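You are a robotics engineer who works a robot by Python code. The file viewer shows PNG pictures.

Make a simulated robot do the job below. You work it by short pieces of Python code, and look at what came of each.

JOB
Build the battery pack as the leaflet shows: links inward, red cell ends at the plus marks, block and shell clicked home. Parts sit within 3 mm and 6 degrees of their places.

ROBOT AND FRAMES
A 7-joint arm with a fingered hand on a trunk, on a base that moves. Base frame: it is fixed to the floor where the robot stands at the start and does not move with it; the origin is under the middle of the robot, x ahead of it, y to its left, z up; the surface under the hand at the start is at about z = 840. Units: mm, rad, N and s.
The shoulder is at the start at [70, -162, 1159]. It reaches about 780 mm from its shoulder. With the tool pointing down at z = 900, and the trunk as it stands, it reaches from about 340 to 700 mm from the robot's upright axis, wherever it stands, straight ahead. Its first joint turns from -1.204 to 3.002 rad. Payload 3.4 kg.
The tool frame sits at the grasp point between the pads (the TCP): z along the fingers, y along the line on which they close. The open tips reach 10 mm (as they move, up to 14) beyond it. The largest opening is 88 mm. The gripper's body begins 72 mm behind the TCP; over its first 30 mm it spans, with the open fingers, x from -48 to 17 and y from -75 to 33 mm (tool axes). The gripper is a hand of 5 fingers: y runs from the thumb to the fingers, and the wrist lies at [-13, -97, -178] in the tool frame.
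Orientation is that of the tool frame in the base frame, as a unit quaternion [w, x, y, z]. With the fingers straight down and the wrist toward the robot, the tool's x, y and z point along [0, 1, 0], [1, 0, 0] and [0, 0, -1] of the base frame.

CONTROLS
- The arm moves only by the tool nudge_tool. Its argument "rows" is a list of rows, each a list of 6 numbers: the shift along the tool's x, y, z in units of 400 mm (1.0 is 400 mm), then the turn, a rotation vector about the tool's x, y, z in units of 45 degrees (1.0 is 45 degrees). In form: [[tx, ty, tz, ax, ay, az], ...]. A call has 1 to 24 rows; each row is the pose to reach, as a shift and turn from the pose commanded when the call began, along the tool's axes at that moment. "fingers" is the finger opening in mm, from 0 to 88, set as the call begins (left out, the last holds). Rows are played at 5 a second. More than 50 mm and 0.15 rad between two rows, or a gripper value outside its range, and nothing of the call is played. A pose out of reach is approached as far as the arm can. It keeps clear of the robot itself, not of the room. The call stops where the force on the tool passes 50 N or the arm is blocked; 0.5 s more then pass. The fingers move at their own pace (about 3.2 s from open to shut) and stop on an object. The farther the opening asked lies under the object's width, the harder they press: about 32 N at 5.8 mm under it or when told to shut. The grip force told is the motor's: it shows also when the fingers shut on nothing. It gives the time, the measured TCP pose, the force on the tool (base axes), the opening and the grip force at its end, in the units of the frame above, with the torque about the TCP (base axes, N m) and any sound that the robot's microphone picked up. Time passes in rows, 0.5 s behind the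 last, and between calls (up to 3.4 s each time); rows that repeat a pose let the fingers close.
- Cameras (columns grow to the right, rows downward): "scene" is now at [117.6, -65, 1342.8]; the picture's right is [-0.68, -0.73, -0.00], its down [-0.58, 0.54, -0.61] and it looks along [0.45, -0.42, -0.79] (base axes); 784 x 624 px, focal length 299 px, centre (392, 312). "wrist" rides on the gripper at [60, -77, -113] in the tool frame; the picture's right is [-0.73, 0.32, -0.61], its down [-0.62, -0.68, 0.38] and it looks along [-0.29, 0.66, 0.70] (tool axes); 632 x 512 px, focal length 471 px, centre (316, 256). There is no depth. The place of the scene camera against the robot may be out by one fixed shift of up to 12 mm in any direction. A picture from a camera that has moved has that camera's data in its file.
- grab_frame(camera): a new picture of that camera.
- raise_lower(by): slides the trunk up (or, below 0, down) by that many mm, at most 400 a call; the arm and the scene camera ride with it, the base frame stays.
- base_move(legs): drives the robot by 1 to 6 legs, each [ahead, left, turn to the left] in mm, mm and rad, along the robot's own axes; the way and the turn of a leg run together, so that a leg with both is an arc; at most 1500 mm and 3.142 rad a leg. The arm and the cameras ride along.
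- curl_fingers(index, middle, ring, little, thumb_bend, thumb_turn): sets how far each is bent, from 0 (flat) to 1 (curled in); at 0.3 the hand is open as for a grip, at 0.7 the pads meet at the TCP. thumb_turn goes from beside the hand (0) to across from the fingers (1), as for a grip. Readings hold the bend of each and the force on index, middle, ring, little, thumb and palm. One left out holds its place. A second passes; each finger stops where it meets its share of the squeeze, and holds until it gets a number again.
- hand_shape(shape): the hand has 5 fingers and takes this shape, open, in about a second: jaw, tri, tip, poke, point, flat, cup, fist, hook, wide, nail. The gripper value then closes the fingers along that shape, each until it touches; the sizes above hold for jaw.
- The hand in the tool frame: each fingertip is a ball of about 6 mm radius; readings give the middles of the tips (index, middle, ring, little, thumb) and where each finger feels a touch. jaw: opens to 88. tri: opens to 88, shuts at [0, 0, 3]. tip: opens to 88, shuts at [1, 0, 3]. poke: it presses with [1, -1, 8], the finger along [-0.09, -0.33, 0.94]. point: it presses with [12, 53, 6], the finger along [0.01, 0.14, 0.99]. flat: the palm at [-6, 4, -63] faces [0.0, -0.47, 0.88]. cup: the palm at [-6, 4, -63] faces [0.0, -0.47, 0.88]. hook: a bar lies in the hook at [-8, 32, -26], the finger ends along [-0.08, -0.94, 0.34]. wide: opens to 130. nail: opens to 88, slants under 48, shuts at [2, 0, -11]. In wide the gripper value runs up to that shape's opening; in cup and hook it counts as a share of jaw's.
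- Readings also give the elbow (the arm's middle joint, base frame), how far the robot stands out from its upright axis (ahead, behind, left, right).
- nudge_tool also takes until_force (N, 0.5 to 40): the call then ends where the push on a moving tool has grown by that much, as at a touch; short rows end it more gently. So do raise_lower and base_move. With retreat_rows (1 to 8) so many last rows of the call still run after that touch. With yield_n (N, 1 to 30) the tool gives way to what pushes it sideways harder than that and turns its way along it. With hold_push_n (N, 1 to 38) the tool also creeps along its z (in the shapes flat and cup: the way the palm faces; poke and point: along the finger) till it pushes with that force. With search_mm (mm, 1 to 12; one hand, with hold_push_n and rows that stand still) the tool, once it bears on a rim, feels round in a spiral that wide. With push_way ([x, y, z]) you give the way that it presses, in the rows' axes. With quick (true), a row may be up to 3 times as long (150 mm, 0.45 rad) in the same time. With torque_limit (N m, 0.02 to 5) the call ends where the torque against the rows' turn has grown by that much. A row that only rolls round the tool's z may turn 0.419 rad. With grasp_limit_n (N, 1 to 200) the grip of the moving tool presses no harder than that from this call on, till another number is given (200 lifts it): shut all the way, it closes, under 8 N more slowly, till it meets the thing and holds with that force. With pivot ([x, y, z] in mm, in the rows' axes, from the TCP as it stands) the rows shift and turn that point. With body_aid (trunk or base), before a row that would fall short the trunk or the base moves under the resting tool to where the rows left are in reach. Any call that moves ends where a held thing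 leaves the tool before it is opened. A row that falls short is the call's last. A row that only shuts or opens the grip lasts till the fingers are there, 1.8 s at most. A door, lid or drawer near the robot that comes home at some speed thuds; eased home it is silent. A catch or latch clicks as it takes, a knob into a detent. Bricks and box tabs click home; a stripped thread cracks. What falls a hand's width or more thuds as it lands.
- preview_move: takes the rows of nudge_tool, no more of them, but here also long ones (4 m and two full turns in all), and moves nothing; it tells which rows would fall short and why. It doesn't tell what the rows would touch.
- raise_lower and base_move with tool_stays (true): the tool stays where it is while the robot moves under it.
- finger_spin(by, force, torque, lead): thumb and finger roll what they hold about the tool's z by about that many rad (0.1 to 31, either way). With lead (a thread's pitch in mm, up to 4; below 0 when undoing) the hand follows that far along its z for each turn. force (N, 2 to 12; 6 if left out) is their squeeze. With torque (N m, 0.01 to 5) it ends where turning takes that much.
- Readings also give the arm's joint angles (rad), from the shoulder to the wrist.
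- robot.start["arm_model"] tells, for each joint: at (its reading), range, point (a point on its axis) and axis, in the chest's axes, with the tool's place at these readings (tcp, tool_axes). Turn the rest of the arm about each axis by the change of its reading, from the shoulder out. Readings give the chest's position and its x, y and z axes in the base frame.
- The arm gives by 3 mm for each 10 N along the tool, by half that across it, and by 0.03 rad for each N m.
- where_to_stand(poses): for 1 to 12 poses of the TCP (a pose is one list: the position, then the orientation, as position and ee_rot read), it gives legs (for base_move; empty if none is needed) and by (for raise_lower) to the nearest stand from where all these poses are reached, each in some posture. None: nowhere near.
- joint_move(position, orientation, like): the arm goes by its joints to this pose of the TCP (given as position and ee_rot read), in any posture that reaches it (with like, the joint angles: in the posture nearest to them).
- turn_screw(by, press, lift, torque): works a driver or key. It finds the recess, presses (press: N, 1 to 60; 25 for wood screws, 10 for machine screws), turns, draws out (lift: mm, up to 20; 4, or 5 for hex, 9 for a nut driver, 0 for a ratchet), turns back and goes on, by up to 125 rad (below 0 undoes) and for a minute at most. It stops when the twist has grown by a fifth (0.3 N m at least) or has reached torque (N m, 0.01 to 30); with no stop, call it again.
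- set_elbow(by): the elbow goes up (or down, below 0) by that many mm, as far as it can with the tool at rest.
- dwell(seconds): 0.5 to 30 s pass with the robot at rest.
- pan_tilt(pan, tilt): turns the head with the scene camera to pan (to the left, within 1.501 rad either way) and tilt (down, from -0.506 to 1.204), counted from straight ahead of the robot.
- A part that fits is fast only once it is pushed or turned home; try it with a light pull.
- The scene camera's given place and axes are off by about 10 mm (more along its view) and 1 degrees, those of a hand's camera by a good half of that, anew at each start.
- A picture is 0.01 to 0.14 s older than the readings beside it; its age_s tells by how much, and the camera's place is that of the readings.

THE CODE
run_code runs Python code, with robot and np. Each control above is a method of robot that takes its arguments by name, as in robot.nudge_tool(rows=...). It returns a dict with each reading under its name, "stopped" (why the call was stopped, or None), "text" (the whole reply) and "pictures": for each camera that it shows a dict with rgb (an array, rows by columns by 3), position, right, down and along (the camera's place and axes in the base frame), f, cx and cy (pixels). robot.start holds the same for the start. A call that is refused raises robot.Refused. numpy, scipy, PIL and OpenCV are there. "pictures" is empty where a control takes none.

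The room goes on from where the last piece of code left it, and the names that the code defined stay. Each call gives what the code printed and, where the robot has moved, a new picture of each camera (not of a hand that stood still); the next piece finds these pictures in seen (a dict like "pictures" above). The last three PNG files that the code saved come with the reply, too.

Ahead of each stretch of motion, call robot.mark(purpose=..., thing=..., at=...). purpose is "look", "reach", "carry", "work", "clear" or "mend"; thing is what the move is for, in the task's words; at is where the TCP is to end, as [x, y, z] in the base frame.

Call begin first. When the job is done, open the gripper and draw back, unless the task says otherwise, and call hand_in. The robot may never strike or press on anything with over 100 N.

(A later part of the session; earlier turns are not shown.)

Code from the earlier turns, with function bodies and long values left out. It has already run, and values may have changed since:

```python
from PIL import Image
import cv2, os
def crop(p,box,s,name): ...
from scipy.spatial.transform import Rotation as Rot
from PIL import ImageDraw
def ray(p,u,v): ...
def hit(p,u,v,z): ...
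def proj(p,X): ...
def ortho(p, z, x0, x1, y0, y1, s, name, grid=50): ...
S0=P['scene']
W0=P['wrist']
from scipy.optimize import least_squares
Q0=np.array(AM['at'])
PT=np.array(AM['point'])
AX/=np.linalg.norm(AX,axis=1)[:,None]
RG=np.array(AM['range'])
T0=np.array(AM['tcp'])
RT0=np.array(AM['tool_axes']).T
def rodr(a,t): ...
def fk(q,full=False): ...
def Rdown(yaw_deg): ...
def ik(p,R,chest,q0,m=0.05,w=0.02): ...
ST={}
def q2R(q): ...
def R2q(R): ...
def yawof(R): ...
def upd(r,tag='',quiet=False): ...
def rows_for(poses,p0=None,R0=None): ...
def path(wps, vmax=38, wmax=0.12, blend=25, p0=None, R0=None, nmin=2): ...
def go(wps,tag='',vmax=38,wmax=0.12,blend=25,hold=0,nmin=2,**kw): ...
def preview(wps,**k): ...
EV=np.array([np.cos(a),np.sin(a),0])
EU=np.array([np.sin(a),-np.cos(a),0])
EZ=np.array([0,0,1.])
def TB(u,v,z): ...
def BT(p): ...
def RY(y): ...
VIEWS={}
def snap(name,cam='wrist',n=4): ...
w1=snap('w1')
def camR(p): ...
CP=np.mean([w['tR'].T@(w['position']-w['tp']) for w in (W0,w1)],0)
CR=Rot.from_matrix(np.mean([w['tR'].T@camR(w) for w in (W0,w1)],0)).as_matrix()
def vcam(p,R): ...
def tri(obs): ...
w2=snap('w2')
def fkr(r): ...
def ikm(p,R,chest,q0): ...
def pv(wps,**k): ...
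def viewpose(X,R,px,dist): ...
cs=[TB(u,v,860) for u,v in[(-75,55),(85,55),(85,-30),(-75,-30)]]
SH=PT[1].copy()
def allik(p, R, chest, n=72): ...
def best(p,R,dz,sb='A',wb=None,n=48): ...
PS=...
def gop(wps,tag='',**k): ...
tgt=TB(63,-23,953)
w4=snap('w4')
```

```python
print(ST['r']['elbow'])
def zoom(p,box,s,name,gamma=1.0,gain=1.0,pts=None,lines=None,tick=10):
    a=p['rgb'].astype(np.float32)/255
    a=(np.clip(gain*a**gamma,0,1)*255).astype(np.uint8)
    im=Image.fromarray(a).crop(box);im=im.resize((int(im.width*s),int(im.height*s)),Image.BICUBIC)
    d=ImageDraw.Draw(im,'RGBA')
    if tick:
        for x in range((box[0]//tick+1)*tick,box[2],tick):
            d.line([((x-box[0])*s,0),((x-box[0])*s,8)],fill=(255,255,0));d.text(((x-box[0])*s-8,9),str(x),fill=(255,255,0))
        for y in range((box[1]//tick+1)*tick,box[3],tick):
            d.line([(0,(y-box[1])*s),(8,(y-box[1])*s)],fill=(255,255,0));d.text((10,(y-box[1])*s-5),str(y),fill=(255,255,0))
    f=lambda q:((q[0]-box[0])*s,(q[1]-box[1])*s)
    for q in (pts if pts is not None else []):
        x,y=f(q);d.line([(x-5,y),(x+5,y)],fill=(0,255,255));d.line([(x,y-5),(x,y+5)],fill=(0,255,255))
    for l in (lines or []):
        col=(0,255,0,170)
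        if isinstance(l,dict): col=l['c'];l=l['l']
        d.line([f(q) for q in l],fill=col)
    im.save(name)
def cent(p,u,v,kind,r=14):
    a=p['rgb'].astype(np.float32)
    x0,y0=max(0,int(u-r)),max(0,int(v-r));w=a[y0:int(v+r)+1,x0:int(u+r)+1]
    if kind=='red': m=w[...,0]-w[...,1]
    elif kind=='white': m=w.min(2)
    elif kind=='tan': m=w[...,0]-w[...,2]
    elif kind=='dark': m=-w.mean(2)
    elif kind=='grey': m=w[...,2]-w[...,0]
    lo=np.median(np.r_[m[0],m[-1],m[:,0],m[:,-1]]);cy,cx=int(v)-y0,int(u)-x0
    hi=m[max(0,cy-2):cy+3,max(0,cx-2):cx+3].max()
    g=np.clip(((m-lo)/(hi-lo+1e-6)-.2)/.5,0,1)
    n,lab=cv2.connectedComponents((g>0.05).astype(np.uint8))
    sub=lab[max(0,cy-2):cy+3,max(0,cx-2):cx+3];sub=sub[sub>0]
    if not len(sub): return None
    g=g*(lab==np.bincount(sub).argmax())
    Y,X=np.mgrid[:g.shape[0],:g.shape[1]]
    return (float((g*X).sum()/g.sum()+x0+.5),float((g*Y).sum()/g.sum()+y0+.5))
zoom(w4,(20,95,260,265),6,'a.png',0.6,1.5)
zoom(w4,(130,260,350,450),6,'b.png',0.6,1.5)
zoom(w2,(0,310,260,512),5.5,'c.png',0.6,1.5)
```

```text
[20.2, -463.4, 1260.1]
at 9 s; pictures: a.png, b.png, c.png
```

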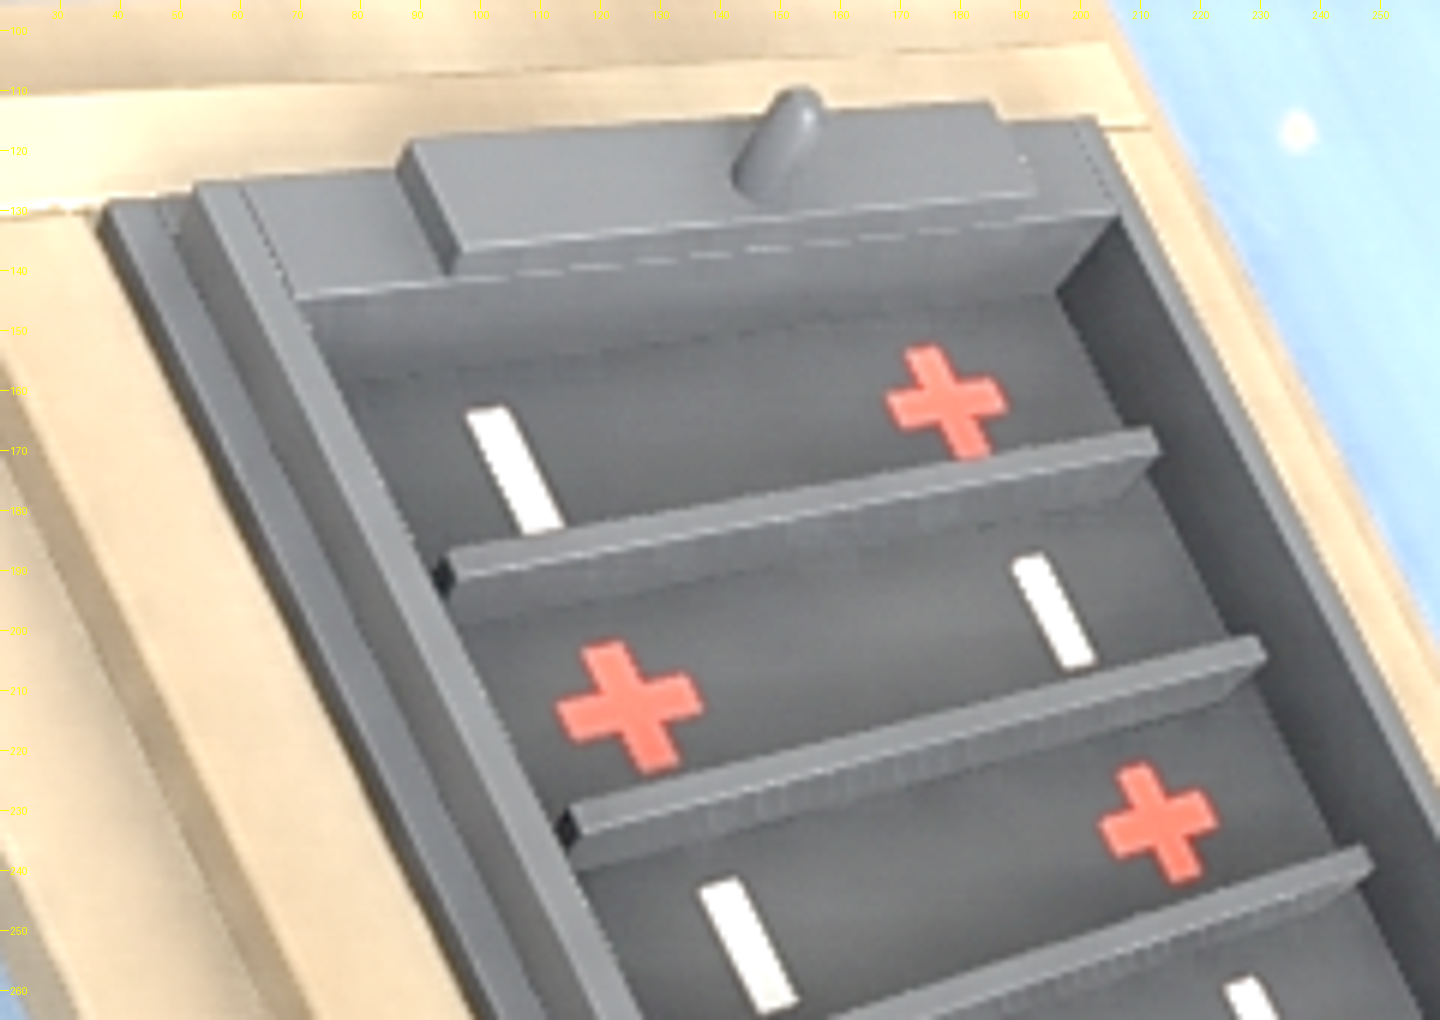

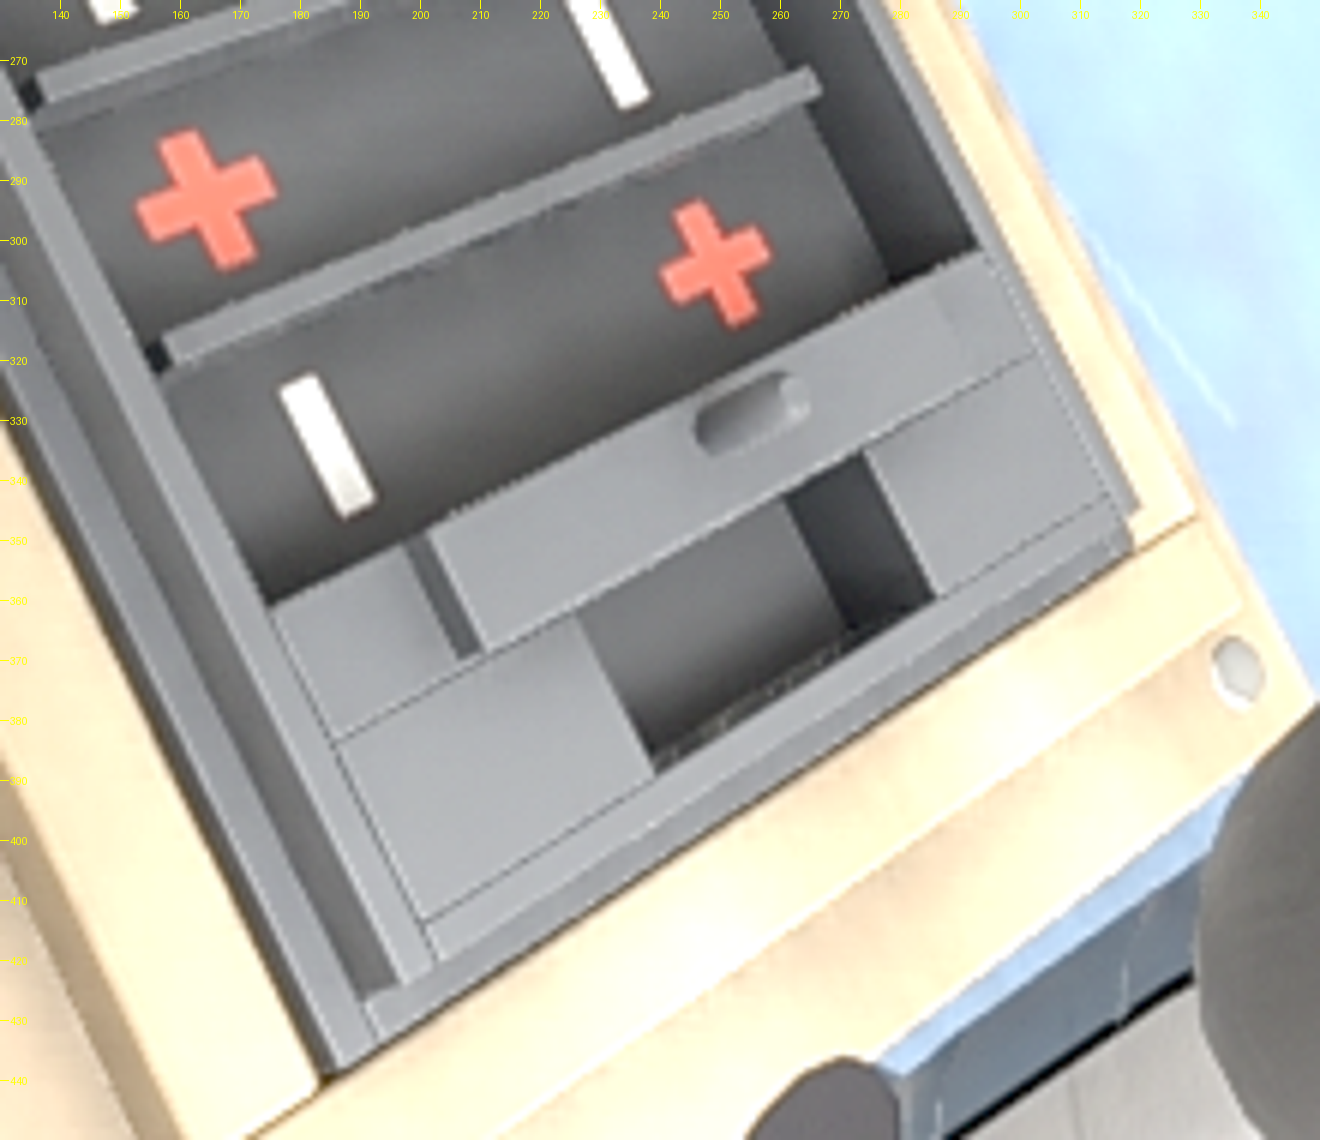

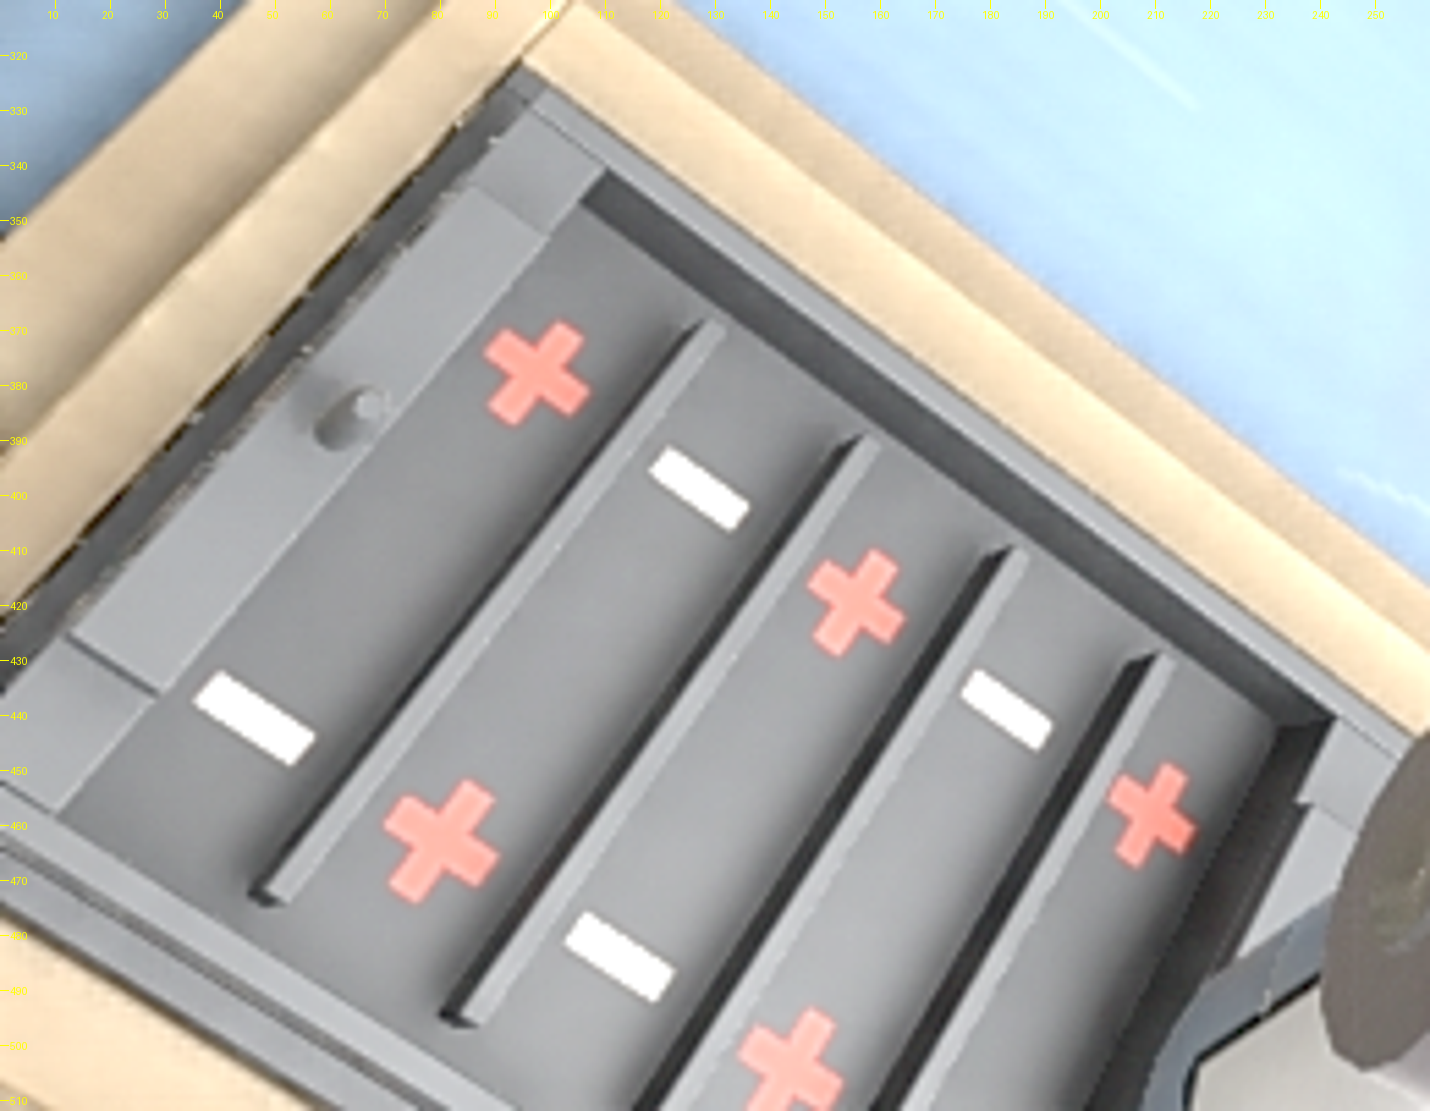

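```python
OBS={}  # view -> {name:(u,v,sigma)}
def ob(view,name,u,v,s=0.5): OBS.setdefault(view,{})[name]=(u,v,s)
def obz(view,box,sc,d,s=0.5):
    for k,(x,y) in d.items(): ob(view,k,box[0]+x/sc,box[1]+y/sc,s)
obz('w4',(20,95),6,dict(cFL=(1119,216),fFL=(1056,292),cNL=(297,298),lLNo=(412,141),lLNi=(463,250),lLFo=(990,101),lLFi=(1038,194),oNL=(195,184),oFL=(1094,118),r1Fl=(1148,427),r1Fr=(1160,450),r1Nl=(449,550),r1Nr=(460,575),r2Fl=(1255,635),r2Fr=(1268,657),r2Nl=(570,808),r2Nr=(582,835),r3Fl=(1361,845),r3Fr=(1373,868)))
obz('w4',(130,260),6,dict(r3Nl=(34,75),r3Nr=(45,101),r4Nl=(160,336),r4Nr=(172,364),r4Fl=(810,66),r4Fr=(823,92),cFR=(978,247),cNR=(268,608),lRNi=(427,531),lRNo=(487,653),pNR=(655,775),pFR=(937,596),eN=(421,922),eF=(1108,494)))
obz('w2',(0,310),5.5,dict(cFL=(606,168),cNL=(52,814),cFR=(1336,716),fFR=(1278,727),lLNo=(74,635),lLNi=(160,690),lLFo=(472,187),lLFi=(547,236),r1Fl=(708,318),r1Fr=(726,329),r1Nl=(265,893),r1Nr=(284,905),r2Fl=(864,434),r2Fr=(881,446),r2Nl=(460,1015),r2Nr=(479,1026),r3Fl=(1014,545),r3Fr=(1030,557),r4Fl=(1159,652),r4Fr=(1175,664)))
def obc(view,name,u,v,kind,r=14,s=0.25):
    c=cent(VIEWS[view],u,v,kind,r);ob(view,name,c[0],c[1],s);return c
def mk(name): return 'red' if (int(name[1])%2==1)==(name[2]=='F') else 'white'
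for vw in('w3','w4'):
    for k,(u,v) in dict(m2F=(195,197),m2N=(125,213),m3F=(213,232),m3N=(144,252),m4F=(231,268),m4N=(164,293),m5F=(249,304),m5N=(184,334)).items(): obc(vw,k,u,v,mk(k),15)
    obc(vw,'chip1',236,117,'tan',7,.4)
for k,(u,v) in dict(m1F=(97,377),m1N=(46,441),m2F=(127,399),m2N=(80,463),m3F=(155,419),m3N=(112,484),m4F=(183,439),m5F=(209,458)).items(): obc('w2',k,u,v,mk(k),14)
obc('w1','m1F',64,491,'red');obc('w1','chip1',94,372,'tan',8,.4);obc('w2','chip1',119,268,'tan',8,.4)
# leaflet features by homography-aided matching
def gray(p): return cv2.cvtColor(p['rgb'],cv2.COLOR_RGB2GRAY)
ims=[]
for vw,(u,v) in dict(w0=(199,421),w1=(113,264),w2=(133,160),w4=(285,49)).items():
    ims.append(np.array(Image.fromarray(VIEWS[vw]['rgb']).crop((u-20,v-20,u+20,v+20)).resize((320,320),Image.BICUBIC)))
Image.fromarray(np.hstack(ims)).save('a.png')
tips=w4['tips'];tp=proj(vcam(np.zeros(3),np.eye(3)),tips);print(tp)
zoom(w4,(310,190,450,300),10,'b.png',0.7,1.2,pts=tp)
zoom(w4,(190,420,310,512),10,'c.png',0.7,1.2,pts=tp)
```

```text
[[345.25264169 234.38873442]
 [369.58910949 253.52827267]
 [398.56317361 275.68381648]
 [453.0914861  283.59151316]
 [248.15595906 503.19390278]]
at 9 s; pictures: a.png, b.png, c.png
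```

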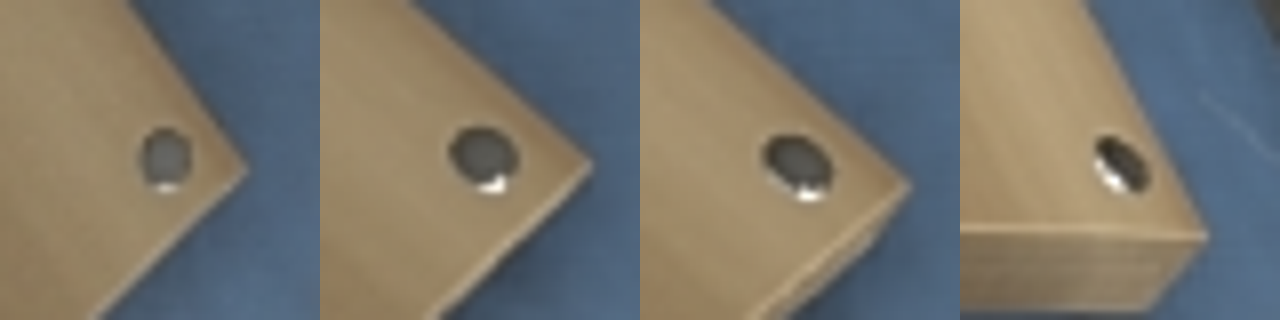

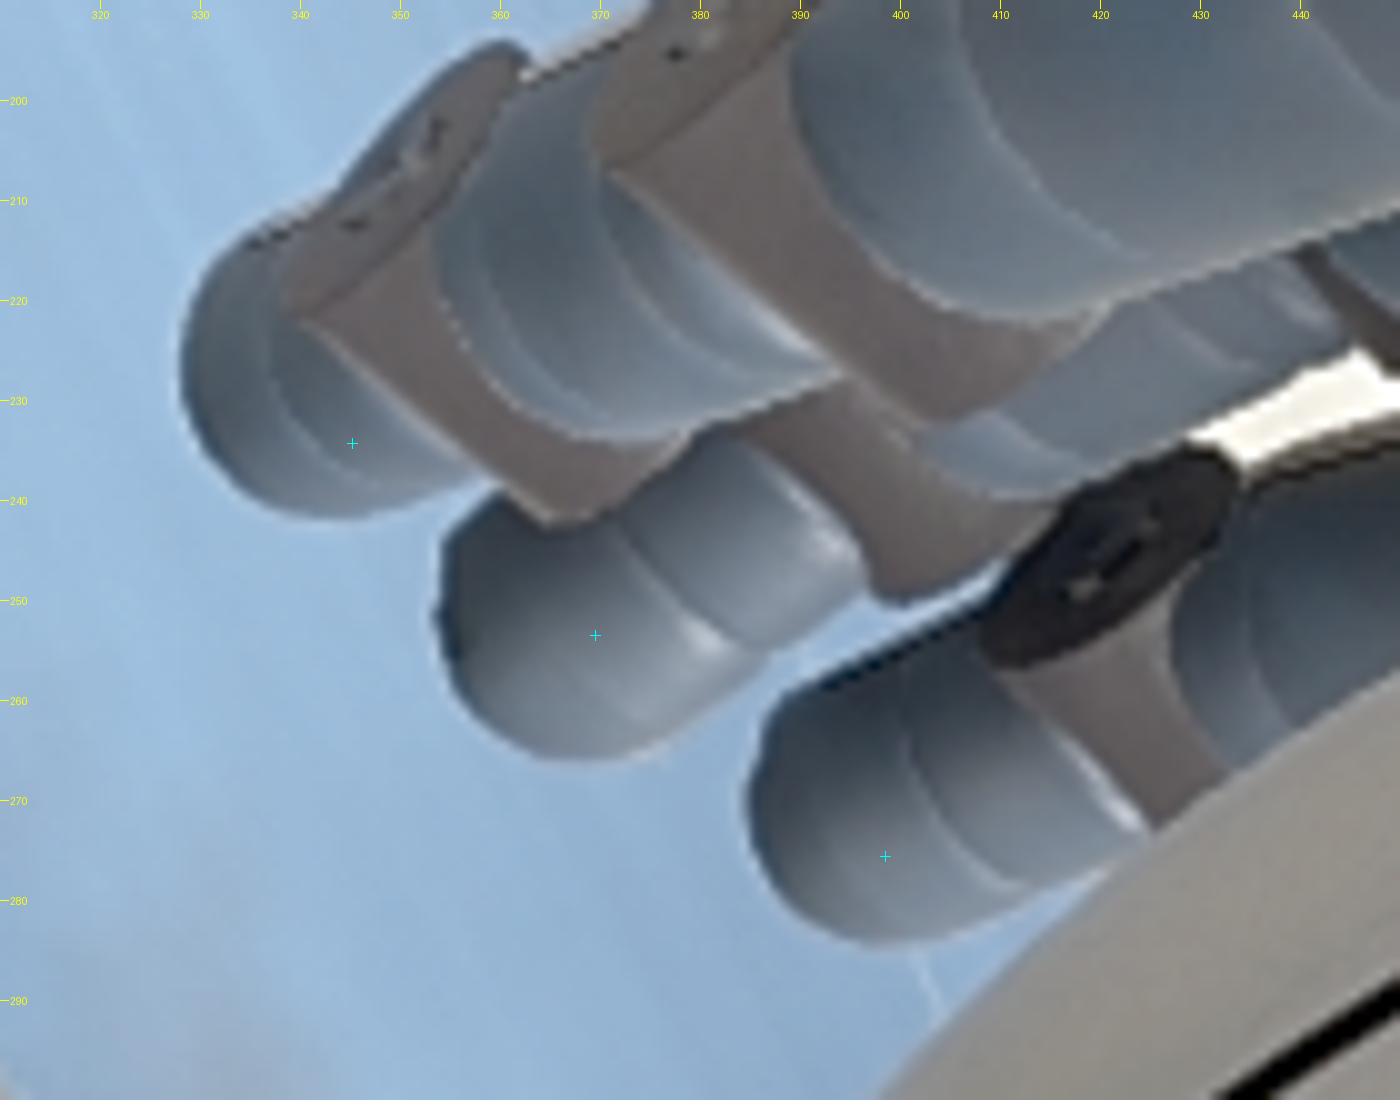

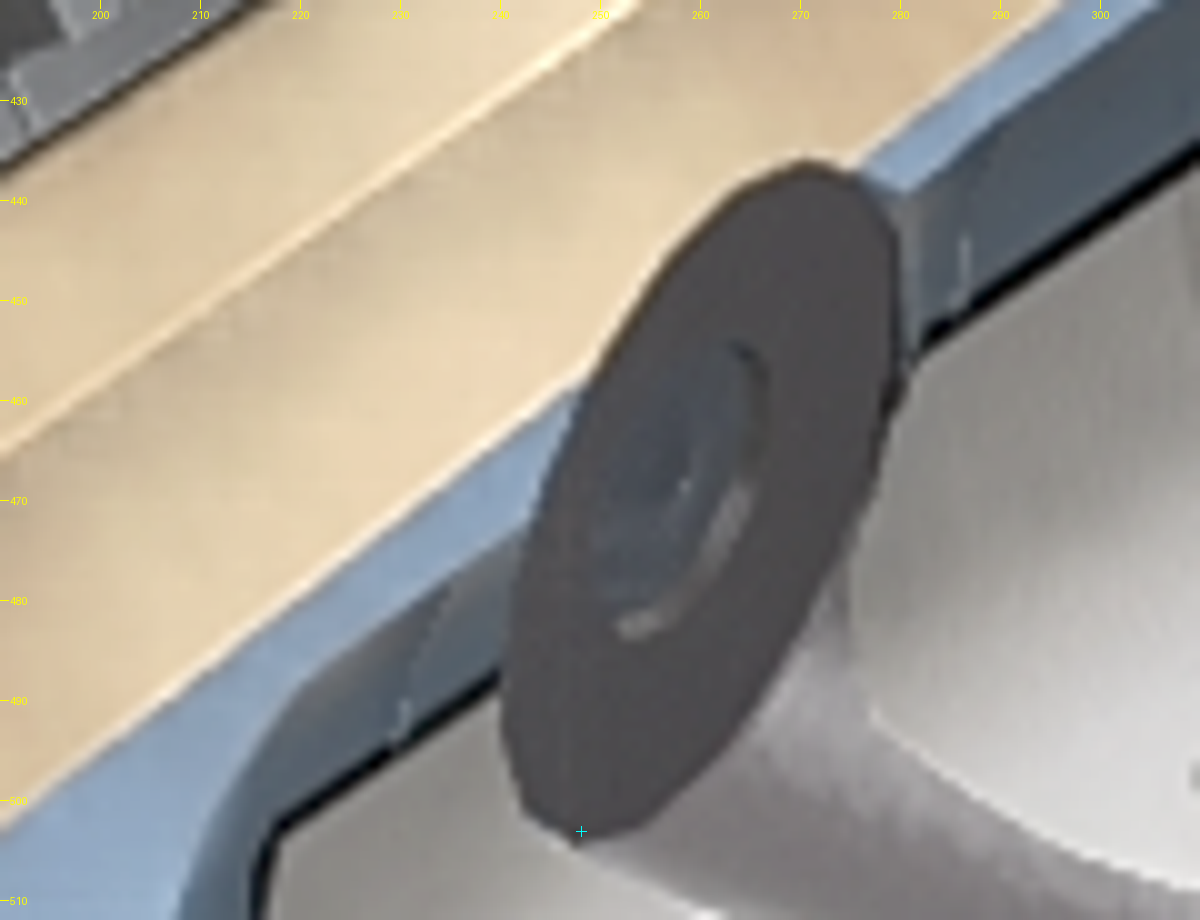

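```python
for i,(vw,(u,v),c) in enumerate([('w0',(199,421),(249,171)),('w1',(113,264),(596,166)),('w2',(133,160),(914,185)),('w4',(285,49),(1209,236))]):
    ob(vw,'bLc',u-20+(c[0]-320*i)/8,v-20+c[1]/8,.4)
# leaflet plane
A_=tri([(W0,112,225),(S0,229,292)])[0]
B_=tri([(w1,317,381),(w2,345,297)])[0];C_=tri([(w1,252,209),(w2,274,107),(w4,431,52)])[0];D_=tri([(w1,199,260),(w2,220,165),(w4,359,96)])[0];E_=tri([(W0,212,334),(w1,109,170),(w2,114,65)])[0]
print(BT(B_),BT(C_),BT(D_),BT(E_))
Pl=np.array([B_,C_,D_,E_]);c0=Pl.mean(0);n0=np.linalg.svd(Pl-c0)[2][2];print(n0)
HAND=np.zeros((512,632),np.uint8)
cv2.fillPoly(HAND,[np.array([(195,512),(230,440),(320,390),(345,330),(380,290),(345,270),(315,230),(340,185),(460,125),(520,115),(632,135),(632,512)])],1)
def hitp(p,uv,c,n):
    d=ray(p,*uv);return p['position']+d*((c-p['position'])@n)/(d@n)
def match_plane(va,vb,pts,c,n,srch=14,h=9):
    a,b=VIEWS[va],VIEWS[vb];q=np.float32([(200,100),(400,100),(400,300),(200,300)])
    H=cv2.getPerspectiveTransform(q-.5,np.float32([proj(b,hitp(a,x,c,n))-.5 for x in q]))
    gb=cv2.warpPerspective(gray(b),H,(632,512),flags=cv2.INTER_CUBIC|cv2.WARP_INVERSE_MAP)
    ok=cv2.warpPerspective(1-HAND,H,(632,512),flags=cv2.INTER_NEAREST|cv2.WARP_INVERSE_MAP)
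    ga=cv2.GaussianBlur(gray(a),(0,0),.9);gb=cv2.GaussianBlur(gb,(0,0),.9);out={}
    for i,(x,y) in enumerate(pts):
        m=h+srch
        if x<m or y<m or x>=632-m or y>=512-m or not ok[y-m:y+m+1,x-m:x+m+1].all(): continue
        s=cv2.matchTemplate(gb[y-m:y+m+1,x-m:x+m+1],ga[y-h:y+h+1,x-h:x+h+1],cv2.TM_CCOEFF_NORMED)
        j,k=np.unravel_index(s.argmax(),s.shape)
        if s.max()<.93 or min(j,k)==0 or max(j,k)==2*srch: continue
        Y,X=np.mgrid[-1:2,-1:2];Am=np.stack([X*0+1,X,Y,X*X,X*Y,Y*Y],-1).reshape(9,6);co=np.linalg.lstsq(Am,s[j-1:j+2,k-1:k+2].ravel(),rcond=None)[0]
        d=-np.linalg.solve([[2*co[3],co[4]],[co[4],2*co[5]]],co[1:3])
        if abs(d).max()>1: continue
        z=H@np.array([x+k-srch+d[0],y+j-srch+d[1],1]);out[i]=z[:2]/z[2]+.5
    return out
mask=np.zeros((512,632),np.uint8);cv2.fillPoly(mask,[np.array([(5,5),(5,85),(317,370),(520,120),(430,5)])],1);mask&=1-HAND
pts=cv2.goodFeaturesToTrack(gray(w1),70,.02,16,mask=mask,blockSize=7)[:,0].astype(int)
for vb in('w0','w2','w3','w4'):
    m=match_plane('w1',vb,pts,c0,n0);print(vb,len(m))
    for i,z in m.items(): ob('w1','L%d'%i,pts[i][0]+.5,pts[i][1]+.5,.3);ob(vb,'L%d'%i,z[0],z[1],.3)
TP=dict(cu=-8,cv=12,yaw=0,zf=850,pit=21,mo=20,rl=32,rt=1.2,rh=7,cl=53,cw=37,wh=14,lw=24,lh=18,lt=10,ow=40,pw=13,el=76)
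def tray_local(T,name):
    sv=lambda c:1 if c=='F' else -1
    su=lambda c:1 if c in'Rr' else -1
    k=name[0]
    if k=='m' and len(name)==3: return [(int(name[1])-3)*T['pit'],sv(name[2])*T['mo'],0.2]
    if k=='r' and len(name)==4: return [(int(name[1])-2.5)*T['pit']+su(name[3])*T['rt'],sv(name[2])*T['rl'],T['rh']]
    if k=='c' and len(name)==3: return [su(name[2])*T['cl'],sv(name[1])*T['cw'],T['wh']]
    if k=='f' and len(name)==3: return [su(name[2])*T['cl'],sv(name[1])*T['cw'],0]
    if k=='l' and len(name)==4: return [su(name[1])*(T['cl']+(T['lt'] if name[3]=='o' else 0)),sv(name[2])*T['lw'],T['lh']]
    if k=='o' and len(name)==3: return [-(T['cl']+T['lt']),sv(name[1])*T['ow'],T['wh']]
    if k=='p' and len(name)==3: return [T['el'],sv(name[1])*T['pw'],T['wh']]
    if k=='e' and len(name)==2: return [T['el'],sv(name[1])*T['cw'],T['wh']]
def TW(x,T=None):
    T=T or TP;x=np.asarray(x,float);a=np.radians(T['yaw']);eu=np.cos(a)*EU+np.sin(a)*EV;ev=-np.sin(a)*EU+np.cos(a)*EV
    return TB(T['cu'],T['cv'],T['zf'])+x[...,0:1]*eu+x[...,1:2]*ev+x[...,2:3]*EZ
def WT(X,T=None):
    T=T or TP;a=np.radians(T['yaw']);eu=np.cos(a)*EU+np.sin(a)*EV;ev=-np.sin(a)*EU+np.cos(a)*EV
    X=np.asarray(X)-TB(T['cu'],T['cv'],T['zf']);return np.stack([X@eu,X@ev,X@EZ],-1)
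TIPOBS=[(tips[0],343,227,3),(tips[1],368.5,251,3),(tips[2],399,269.5,3)]
CAL=dict(p=CP.copy(),R=CR.copy(),f=470.7);FIT={};FREE={}
from scipy.sparse import lil_matrix
def bundle(fitf=False,verbose=True):
    global CP,CR
    ws=[w for w in VIEWS.values() if w.get('cam')=='wrist']
    CP=np.mean([w['tR'].T@(w['position']-w['tp']) for w in ws],0)
    CR=Rot.from_matrix(np.mean([w['tR'].T@camR(w) for w in ws],0)).as_matrix()
    vs=list(OBS);cnt={}
    for v in vs:
        for k in OBS[v]:
            if tray_local(TP,k) is None: cnt.setdefault(k,[]).append(v)
    fr=[k for k in cnt if len(cnt[k])>1]
    X0=[tri([(FIT.get(v,VIEWS[v]),*OBS[v][k][:2]) for v in cnt[k]])[0] for k in fr];fi={k:i for i,k in enumerate(fr)}
    tk=list(TP);nv=len(vs);nt=len(tk)
    x0=np.r_[np.zeros(7),np.zeros(6*nv),[TP[k] for k in tk],np.ravel(X0)]
    use={v:[k for k in OBS[v] if k in fi or k not in cnt] for v in vs}
    O_={v:np.array([OBS[v][k] for k in use[v]]).reshape(-1,3) for v in vs}
    def unpack(x):
        cp=CP+x[:3];cR=Rot.from_rotvec(x[3:6]/1000).as_matrix()@CR;f=470.7+x[6];cams={}
        for i,v in enumerate(vs):
            w=VIEWS[v];d=x[7+6*i:13+6*i];tp=w['tp']+d[:3];tR=Rot.from_rotvec(d[3:]/1000).as_matrix()@w['tR'];M=tR@cR
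            cams[v]=dict(position=tp+tR@cp,right=M[:,0],down=M[:,1],along=M[:,2],f=f,cx=316,cy=256,rgb=w['rgb'],tp=tp,tR=tR,tips=w['tips'])
        return cp,cR,f,cams,dict(zip(tk,x[7+6*nv:7+6*nv+nt])),x[7+6*nv+nt:].reshape(-1,3)
    def res(x,det=False):
        cp,cR,f,cams,T,X=unpack(x);r=[x[:3]/4,x[3:6]/7,[x[6]/(5 if fitf else .01)]];D={}
        for i,v in enumerate(vs):
            w=VIEWS[v];c=cams[v];d=x[7+6*i:13+6*i]
            r+=[d[:3]/SIG[0],d[3:]/SIG[1],(c['tp']+c['tR']@CP-w['position'])/SIG[2],Rot.from_matrix(c['tR']@CR@camR(w).T).as_rotvec()*1000/SIG[3]]
            D[v+'_n']=np.r_[r[-4]*SIG[0],r[-3]*SIG[1],r[-2]*SIG[2],r[-1]*SIG[3]]
            if not use[v]: continue
            Pw=np.array([X[fi[k]] if k in fi else TW(tray_local(T,k),T) for k in use[v]])
            e=proj(c,Pw)-O_[v][:,:2];D[v]=e;e=e/O_[v][:,2:];e=e/(1+(e/3)**2)**.25;r.append(e.ravel())
        c=dict(position=cp,right=cR[:,0],down=cR[:,1],along=cR[:,2],f=f,cx=316,cy=256)
        for t,u,v,s in TIPOBS: r.append((proj(c,t)-[u,v])/s)
        for fn in EXTRA: r.append(np.atleast_1d(fn(T,{k:X[i] for k,i in fi.items()})))
        return D if det else np.concatenate(r)
    s=least_squares(res,x0,method='lm',max_nfev=len(x0)*15)
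    cp,cR,f,cams,T,X=unpack(s.x);sd=np.sqrt(np.diag(np.linalg.pinv(s.jac.T@s.jac)))
    CAL.update(p=cp,R=cR,f=f);FIT.update(cams);TP.update(T);FREE.update({k:X[i] for k,i in fi.items()})
    print('cost',round(2*s.cost),'n',len(s.fun)-len(x0),'mount',np.round(s.x[:7],2),'sd',np.round(sd[:7],2))
    print({k:'%.2f±%.2f'%(T[k],sd[7+6*nv+i]) for i,k in enumerate(tk)})
    D=res(s.x,True)
    if verbose:
      for v in vs:
        if v in D: print(v,len(D[v]),'rms %.2f'%np.sqrt((D[v]**2).mean()),np.round(D[v+'_n'],1),[(k,np.round(e,1).tolist()) for k,e in zip(use[v],D[v]) if np.linalg.norm(e)>1.5])
SIG=[.5,2.5,.5,2.5];EXTRA=[]
np.set_printoptions(linewidth=200,suppress=True)
bundle(True);bundle()
print({k:np.round(BT(v),1) for k,v in FREE.items() if k[0]!='L'})
```

```text
[ 76.22888793 218.09649051 858.04251528] [-84.86810871 265.78590622 918.76185284] [-85.34071688 228.88159981 862.16877316] [-193.26834919  227.15175035  868.95138592]
[-0.7568288   0.27415047  0.59333944]
w0 20
w2 21
w3 9
w4 9
cost 93 n 265 mount [ -2.21   1.58   4.2    3.77 -11.02  -4.11  -0.49] sd [1.07 1.49 1.5  1.96 1.7  3.77 1.89]
{'cu': '-3.78±0.66', 'cv': '12.30±1.27', 'yaw': '0.19±0.21', 'zf': '857.17±1.17', 'pit': '21.65±0.07', 'mo': '20.43±0.08', 'rl': '32.89±0.13', 'rt': '1.14±0.05', 'rh': '8.73±0.13', 'cl': '52.83±0.18', 'cw': '37.11±0.16', 'wh': '13.75±0.16', 'lw': '25.85±0.13', 'lh': '18.19±0.20', 'lt': '9.58±0.13', 'ow': '40.17±0.25', 'pw': '15.47±0.20', 'el': '77.08±0.28'}
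w4 52 rms 0.27 [-0.   0.4  0.2  1.1  0.2 -0.7 -0.   0.5 -0.3  0.6  1.5  0.3] []
w2 51 rms 0.21 [ 1.2  0.1 -0.1 -0.6  2.7  0.5 -0.7 -0.1  0.1  0.4 -1.  -0.5] []
w3 18 rms 0.07 [-0.1 -0.3  0.2  0.2 -0.3 -0.7 -0.3 -0.1 -0.2 -1.1  0.4 -0.7] []
w1 40 rms 0.05 [-0.2 -0.7  0.1  0.8 -2.3  0.1  0.5  0.1  0.1 -2.9 -1.4  1.1] []
w0 21 rms 0.05 [-0.9  0.4 -0.5 -1.7 -0.   1.5  0.5 -0.2  0.3  1.6  0.9  0.6] []
cost 93 n 265 mount [ -2.08   1.41   4.04   3.72 -11.11  -3.89  -0.  ] sd [0.94 1.33 1.37 1.95 1.66 3.68 0.01]
{'cu': '-3.79±0.66', 'cv': '12.32±1.27', 'yaw': '0.18±0.20', 'zf': '857.14±1.17', 'pit': '21.65±0.07', 'mo': '20.44±0.07', 'rl': '32.90±0.11', 'rt': '1.14±0.05', 'rh': '8.73±0.12', 'cl': '52.84±0.18', 'cw': '37.13±0.14', 'wh': '13.75±0.16', 'lw': '25.87±0.11', 'lh': '18.19±0.20', 'lt': '9.59±0.13', 'ow': '40.19±0.24', 'pw': '15.48±0.20', 'el': '77.10±0.27'}
w4 52 rms 0.27 [-0.   0.4  0.2  1.1  0.1 -0.7 -0.   0.5 -0.4  0.6  1.5  0.3] []
w2 51 rms 0.21 [ 1.3  0.1 -0.1 -0.5  2.7  0.5 -0.7 -0.1  0.1  0.4 -1.  -0.5] []
w3 18 rms 0.07 [-0.1 -0.3  0.2  0.2 -0.3 -0.7 -0.3 -0.1 -0.2 -1.2  0.4 -0.7] []
w1 40 rms 0.05 [-0.2 -0.7  0.1  0.8 -2.3  0.1  0.5  0.1  0.1 -2.9 -1.4  1.1] []
w0 21 rms 0.05 [-0.9  0.4 -0.5 -1.8  0.   1.5  0.5 -0.2  0.3  1.5  1.   0.5] []
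{'chip1': array([-81.6, 104.8, 840.8]), 'bLc': array([-121.2,  181.7,  853. ])}
at 9 s; pictures: none, as the robot has not moved
```

```python
zoom(W0,(0,290,170,470),7,'a.png')
zoom(w2,(0,60,70,150),10,'b.png')
zoom(w1,(0,195,70,265),10,'c.png')
F0=FIT['w0']
for uv in [(69,300),(143,400),(79,452)]: print(np.round(BT(hit(F0,*uv,871)),1))
print(BT(tri([(F0,143,400),(FIT['w1'],30,238),(FIT['w2'],46,119)])[0]))
print(pv([(TB(-215,125,930),RY(0))]))
```

```text
[-283.5  137.4  871. ]
[-179.5  137.8  871. ]
[-179.   78.  871.]
[-179.2970965   137.99128871  871.10218055]
every row is in reach
at 9 s; pictures: scene, wrist, a.png, b.png, c.png
```

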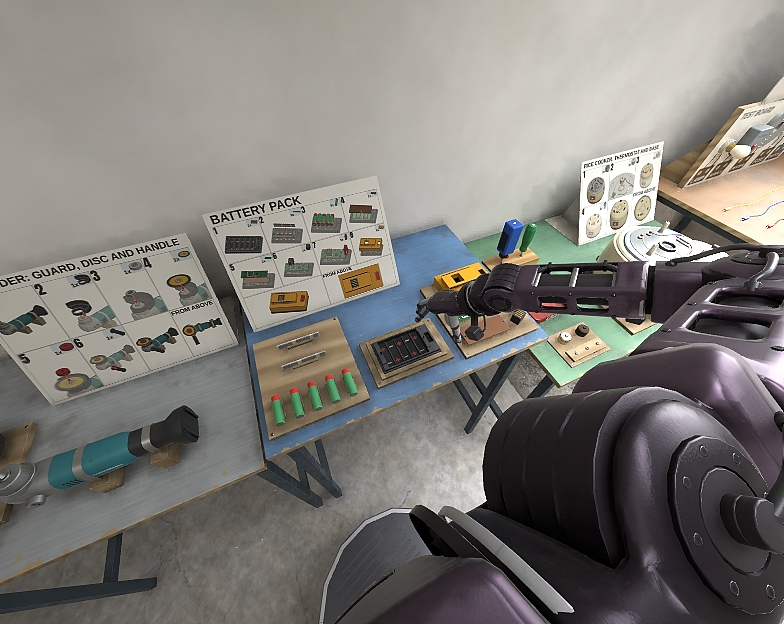

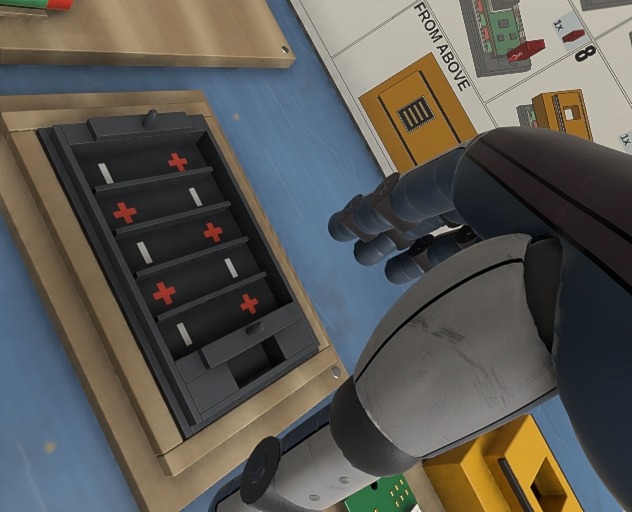

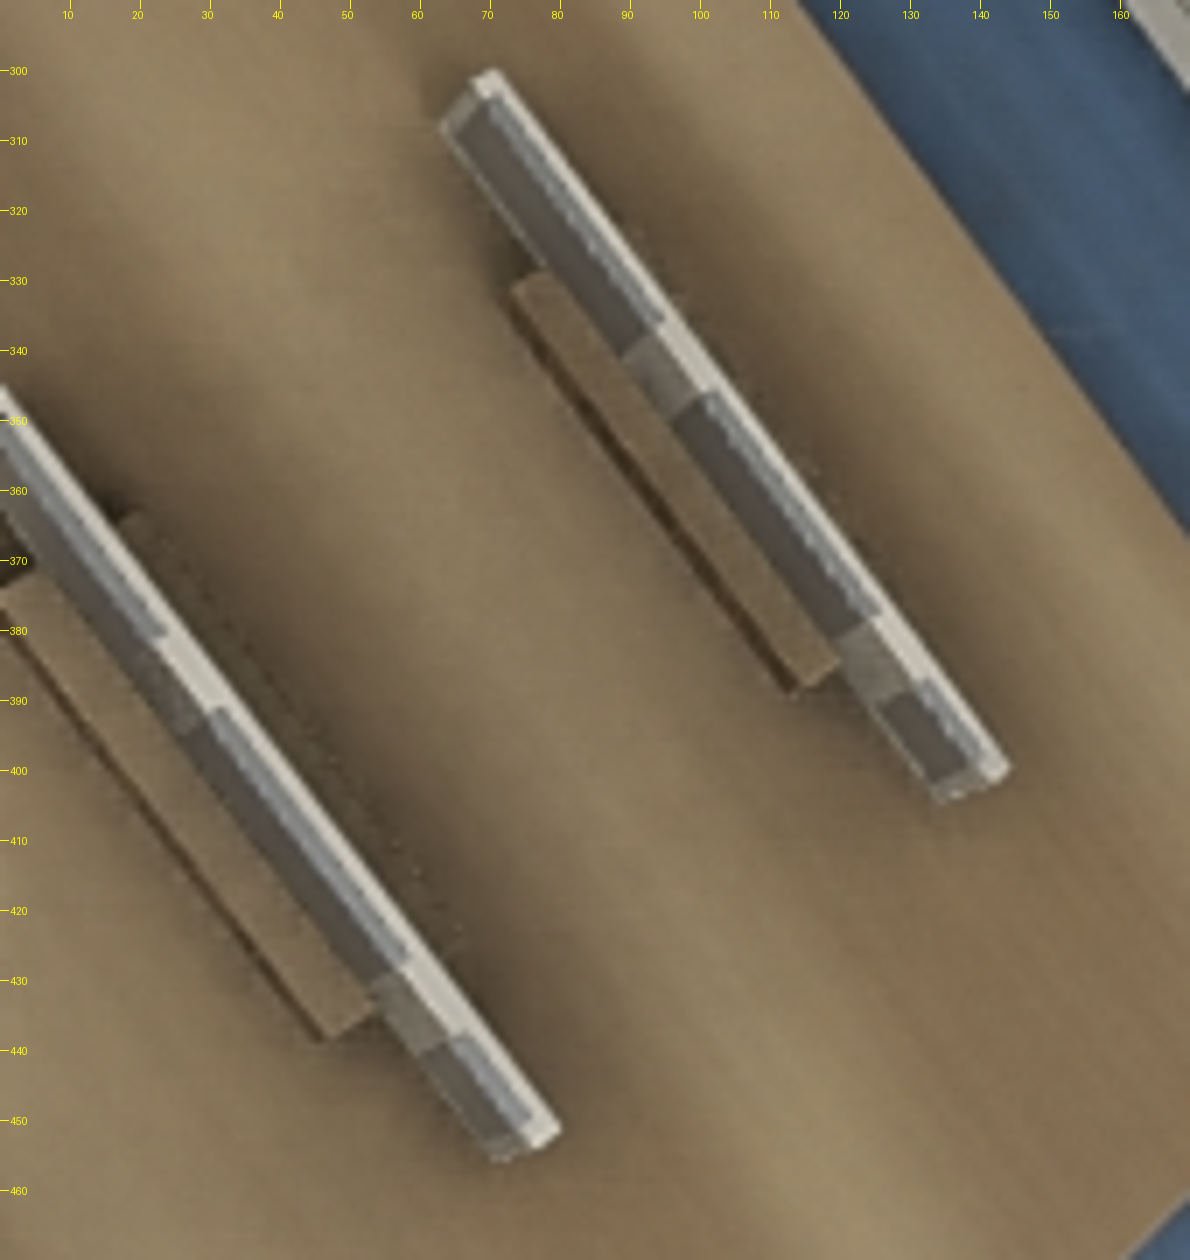

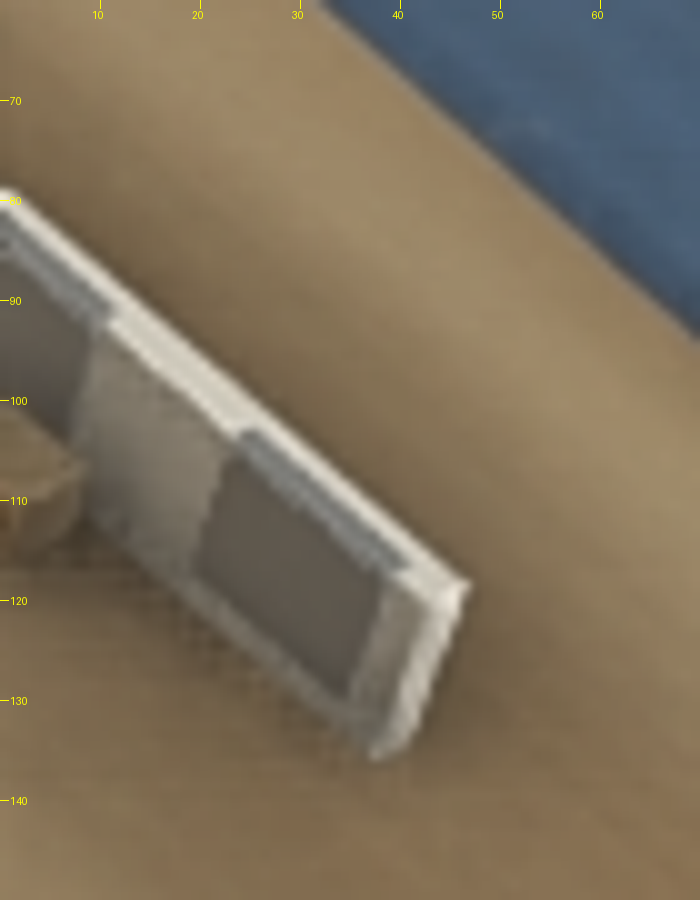

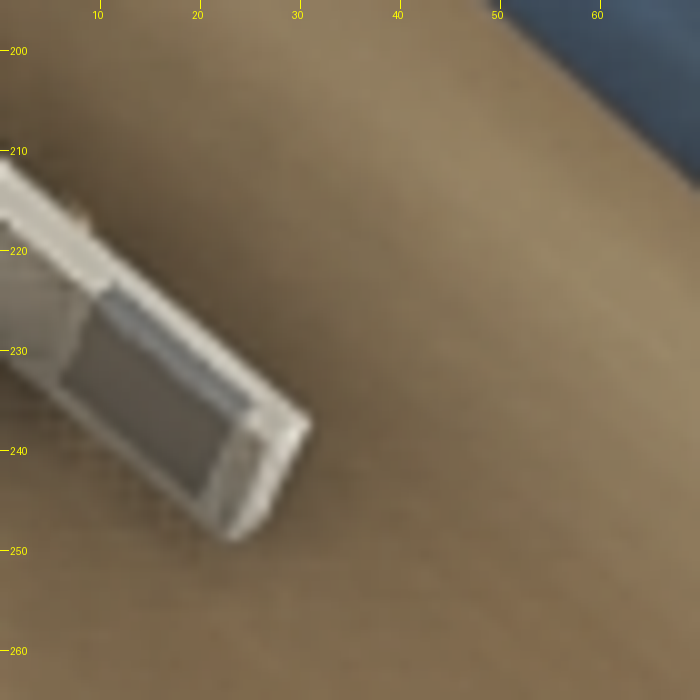

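```python
tgt=TB(-229,120,920)
robot.mark(purpose='reach',thing='first link',at=list(TB(-231,138,870)))
r=upd(robot.hand_shape(shape='tri'),'tri');print(r['fingertips'],r['bend'])
r=gop([(tgt,RY(0))],'over link1',fingers=30);print(r['fingertips'],r['bend'],r['elbow'])
w5=snap('w5')
def ccam(w):
    # best estimate of the camera from the two noisy readings + calibrated mount
    Rc=camR(w)@CR.T;R=Rot.from_matrix((Rc+w['tR'])/2).as_matrix();tp=(w['tp']+w['position']-R@CP)/2;M=R@CAL['R']
    return dict(position=tp+R@CAL['p'],right=M[:,0],down=M[:,1],along=M[:,2],f=CAL['f'],cx=316,cy=256,rgb=w['rgb'],tp=tp,tR=R,tips=w['tips'])
def boxl(c,fn,u0,u1,v0,v1,z0,z1):
    L=[]
    for z in(z0,z1): L.append(proj(c,np.array([fn(u,v,z) for u,v in[(u0,v0),(u1,v0),(u1,v1),(u0,v1),(u0,v0)]])))
    for u in(u0,u1):
        for v in(v0,v1): L.append(proj(c,np.array([fn(u,v,z0),fn(u,v,z1)])))
    return L
def tipsl(c):
    L=[]
    for t in c['tips']:
        X=c['tp']+c['tR']@t;a=np.linspace(0,2*np.pi,25)
        L.append(dict(c=(0,255,255,150),l=proj(c,X+6*(np.outer(np.cos(a),c['right'])+np.outer(np.sin(a),c['down'])))))
    return L
c=ccam(w5)
zoom(c,(60,180,420,480),4,'a.png',lines=boxl(c,TB,-283.6,-179,136,139.4,853,871)+tipsl(c))
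```

```text
#6 tri t=10.1 p [337.1, -400.1, 953.0] yaw 30.1 zax [-0.001 -0.002 -1.   ] F [0.0, -0.2, 0.3] M [0.0, 0.02, 0.01] w 86.5 gf 0.1 ff [0.0, 0.0, 0.0, 0.0, 0.1, 0.0] q [1.993, 1.84, -2.562, 1.972, 1.077, -0.452, 0.194] chest 1309.7 STOP: None
[[7.3, 49.3, 2.0], [-6.6, 50.0, 3.1], [-21.7, -7.1, -41.8], [-30.5, -6.9, -47.3], [0.2, -49.6, 1.1]] [0.31, 0.3, 0.92, 0.92, 0.3, 0.97]
#7 over link1 t=13.2 p [567.4, -172.1, 919.3] yaw -0.2 zax [ 0.004 -0.002 -1.   ] F [0.2, 0.5, -0.4] M [-0.01, 0.0, 0.0] w 30.1 gf 0.1 ff [0.1, 0.0, 0.0, 0.0, 0.1, 0.1] q [1.318, 0.627, -1.948, 1.527, 0.599, -1.028, 1.744] chest 1308.9 STOP: None
    {"joints allow a turn about the tool's z of": [1.396, -0.873]}
[[6.8, 20.7, 3.1], [-7.0, 21.0, 2.8], [-20.9, -5.9, -45.5], [-30.2, -7.1, -52.4], [0.6, -21.6, 1.9]] [0.56, 0.56, 0.95, 0.96, 0.57, 1.0] [325.2, -323.0, 1235.6]
at 13 s; pictures: scene, wrist, a.png
```

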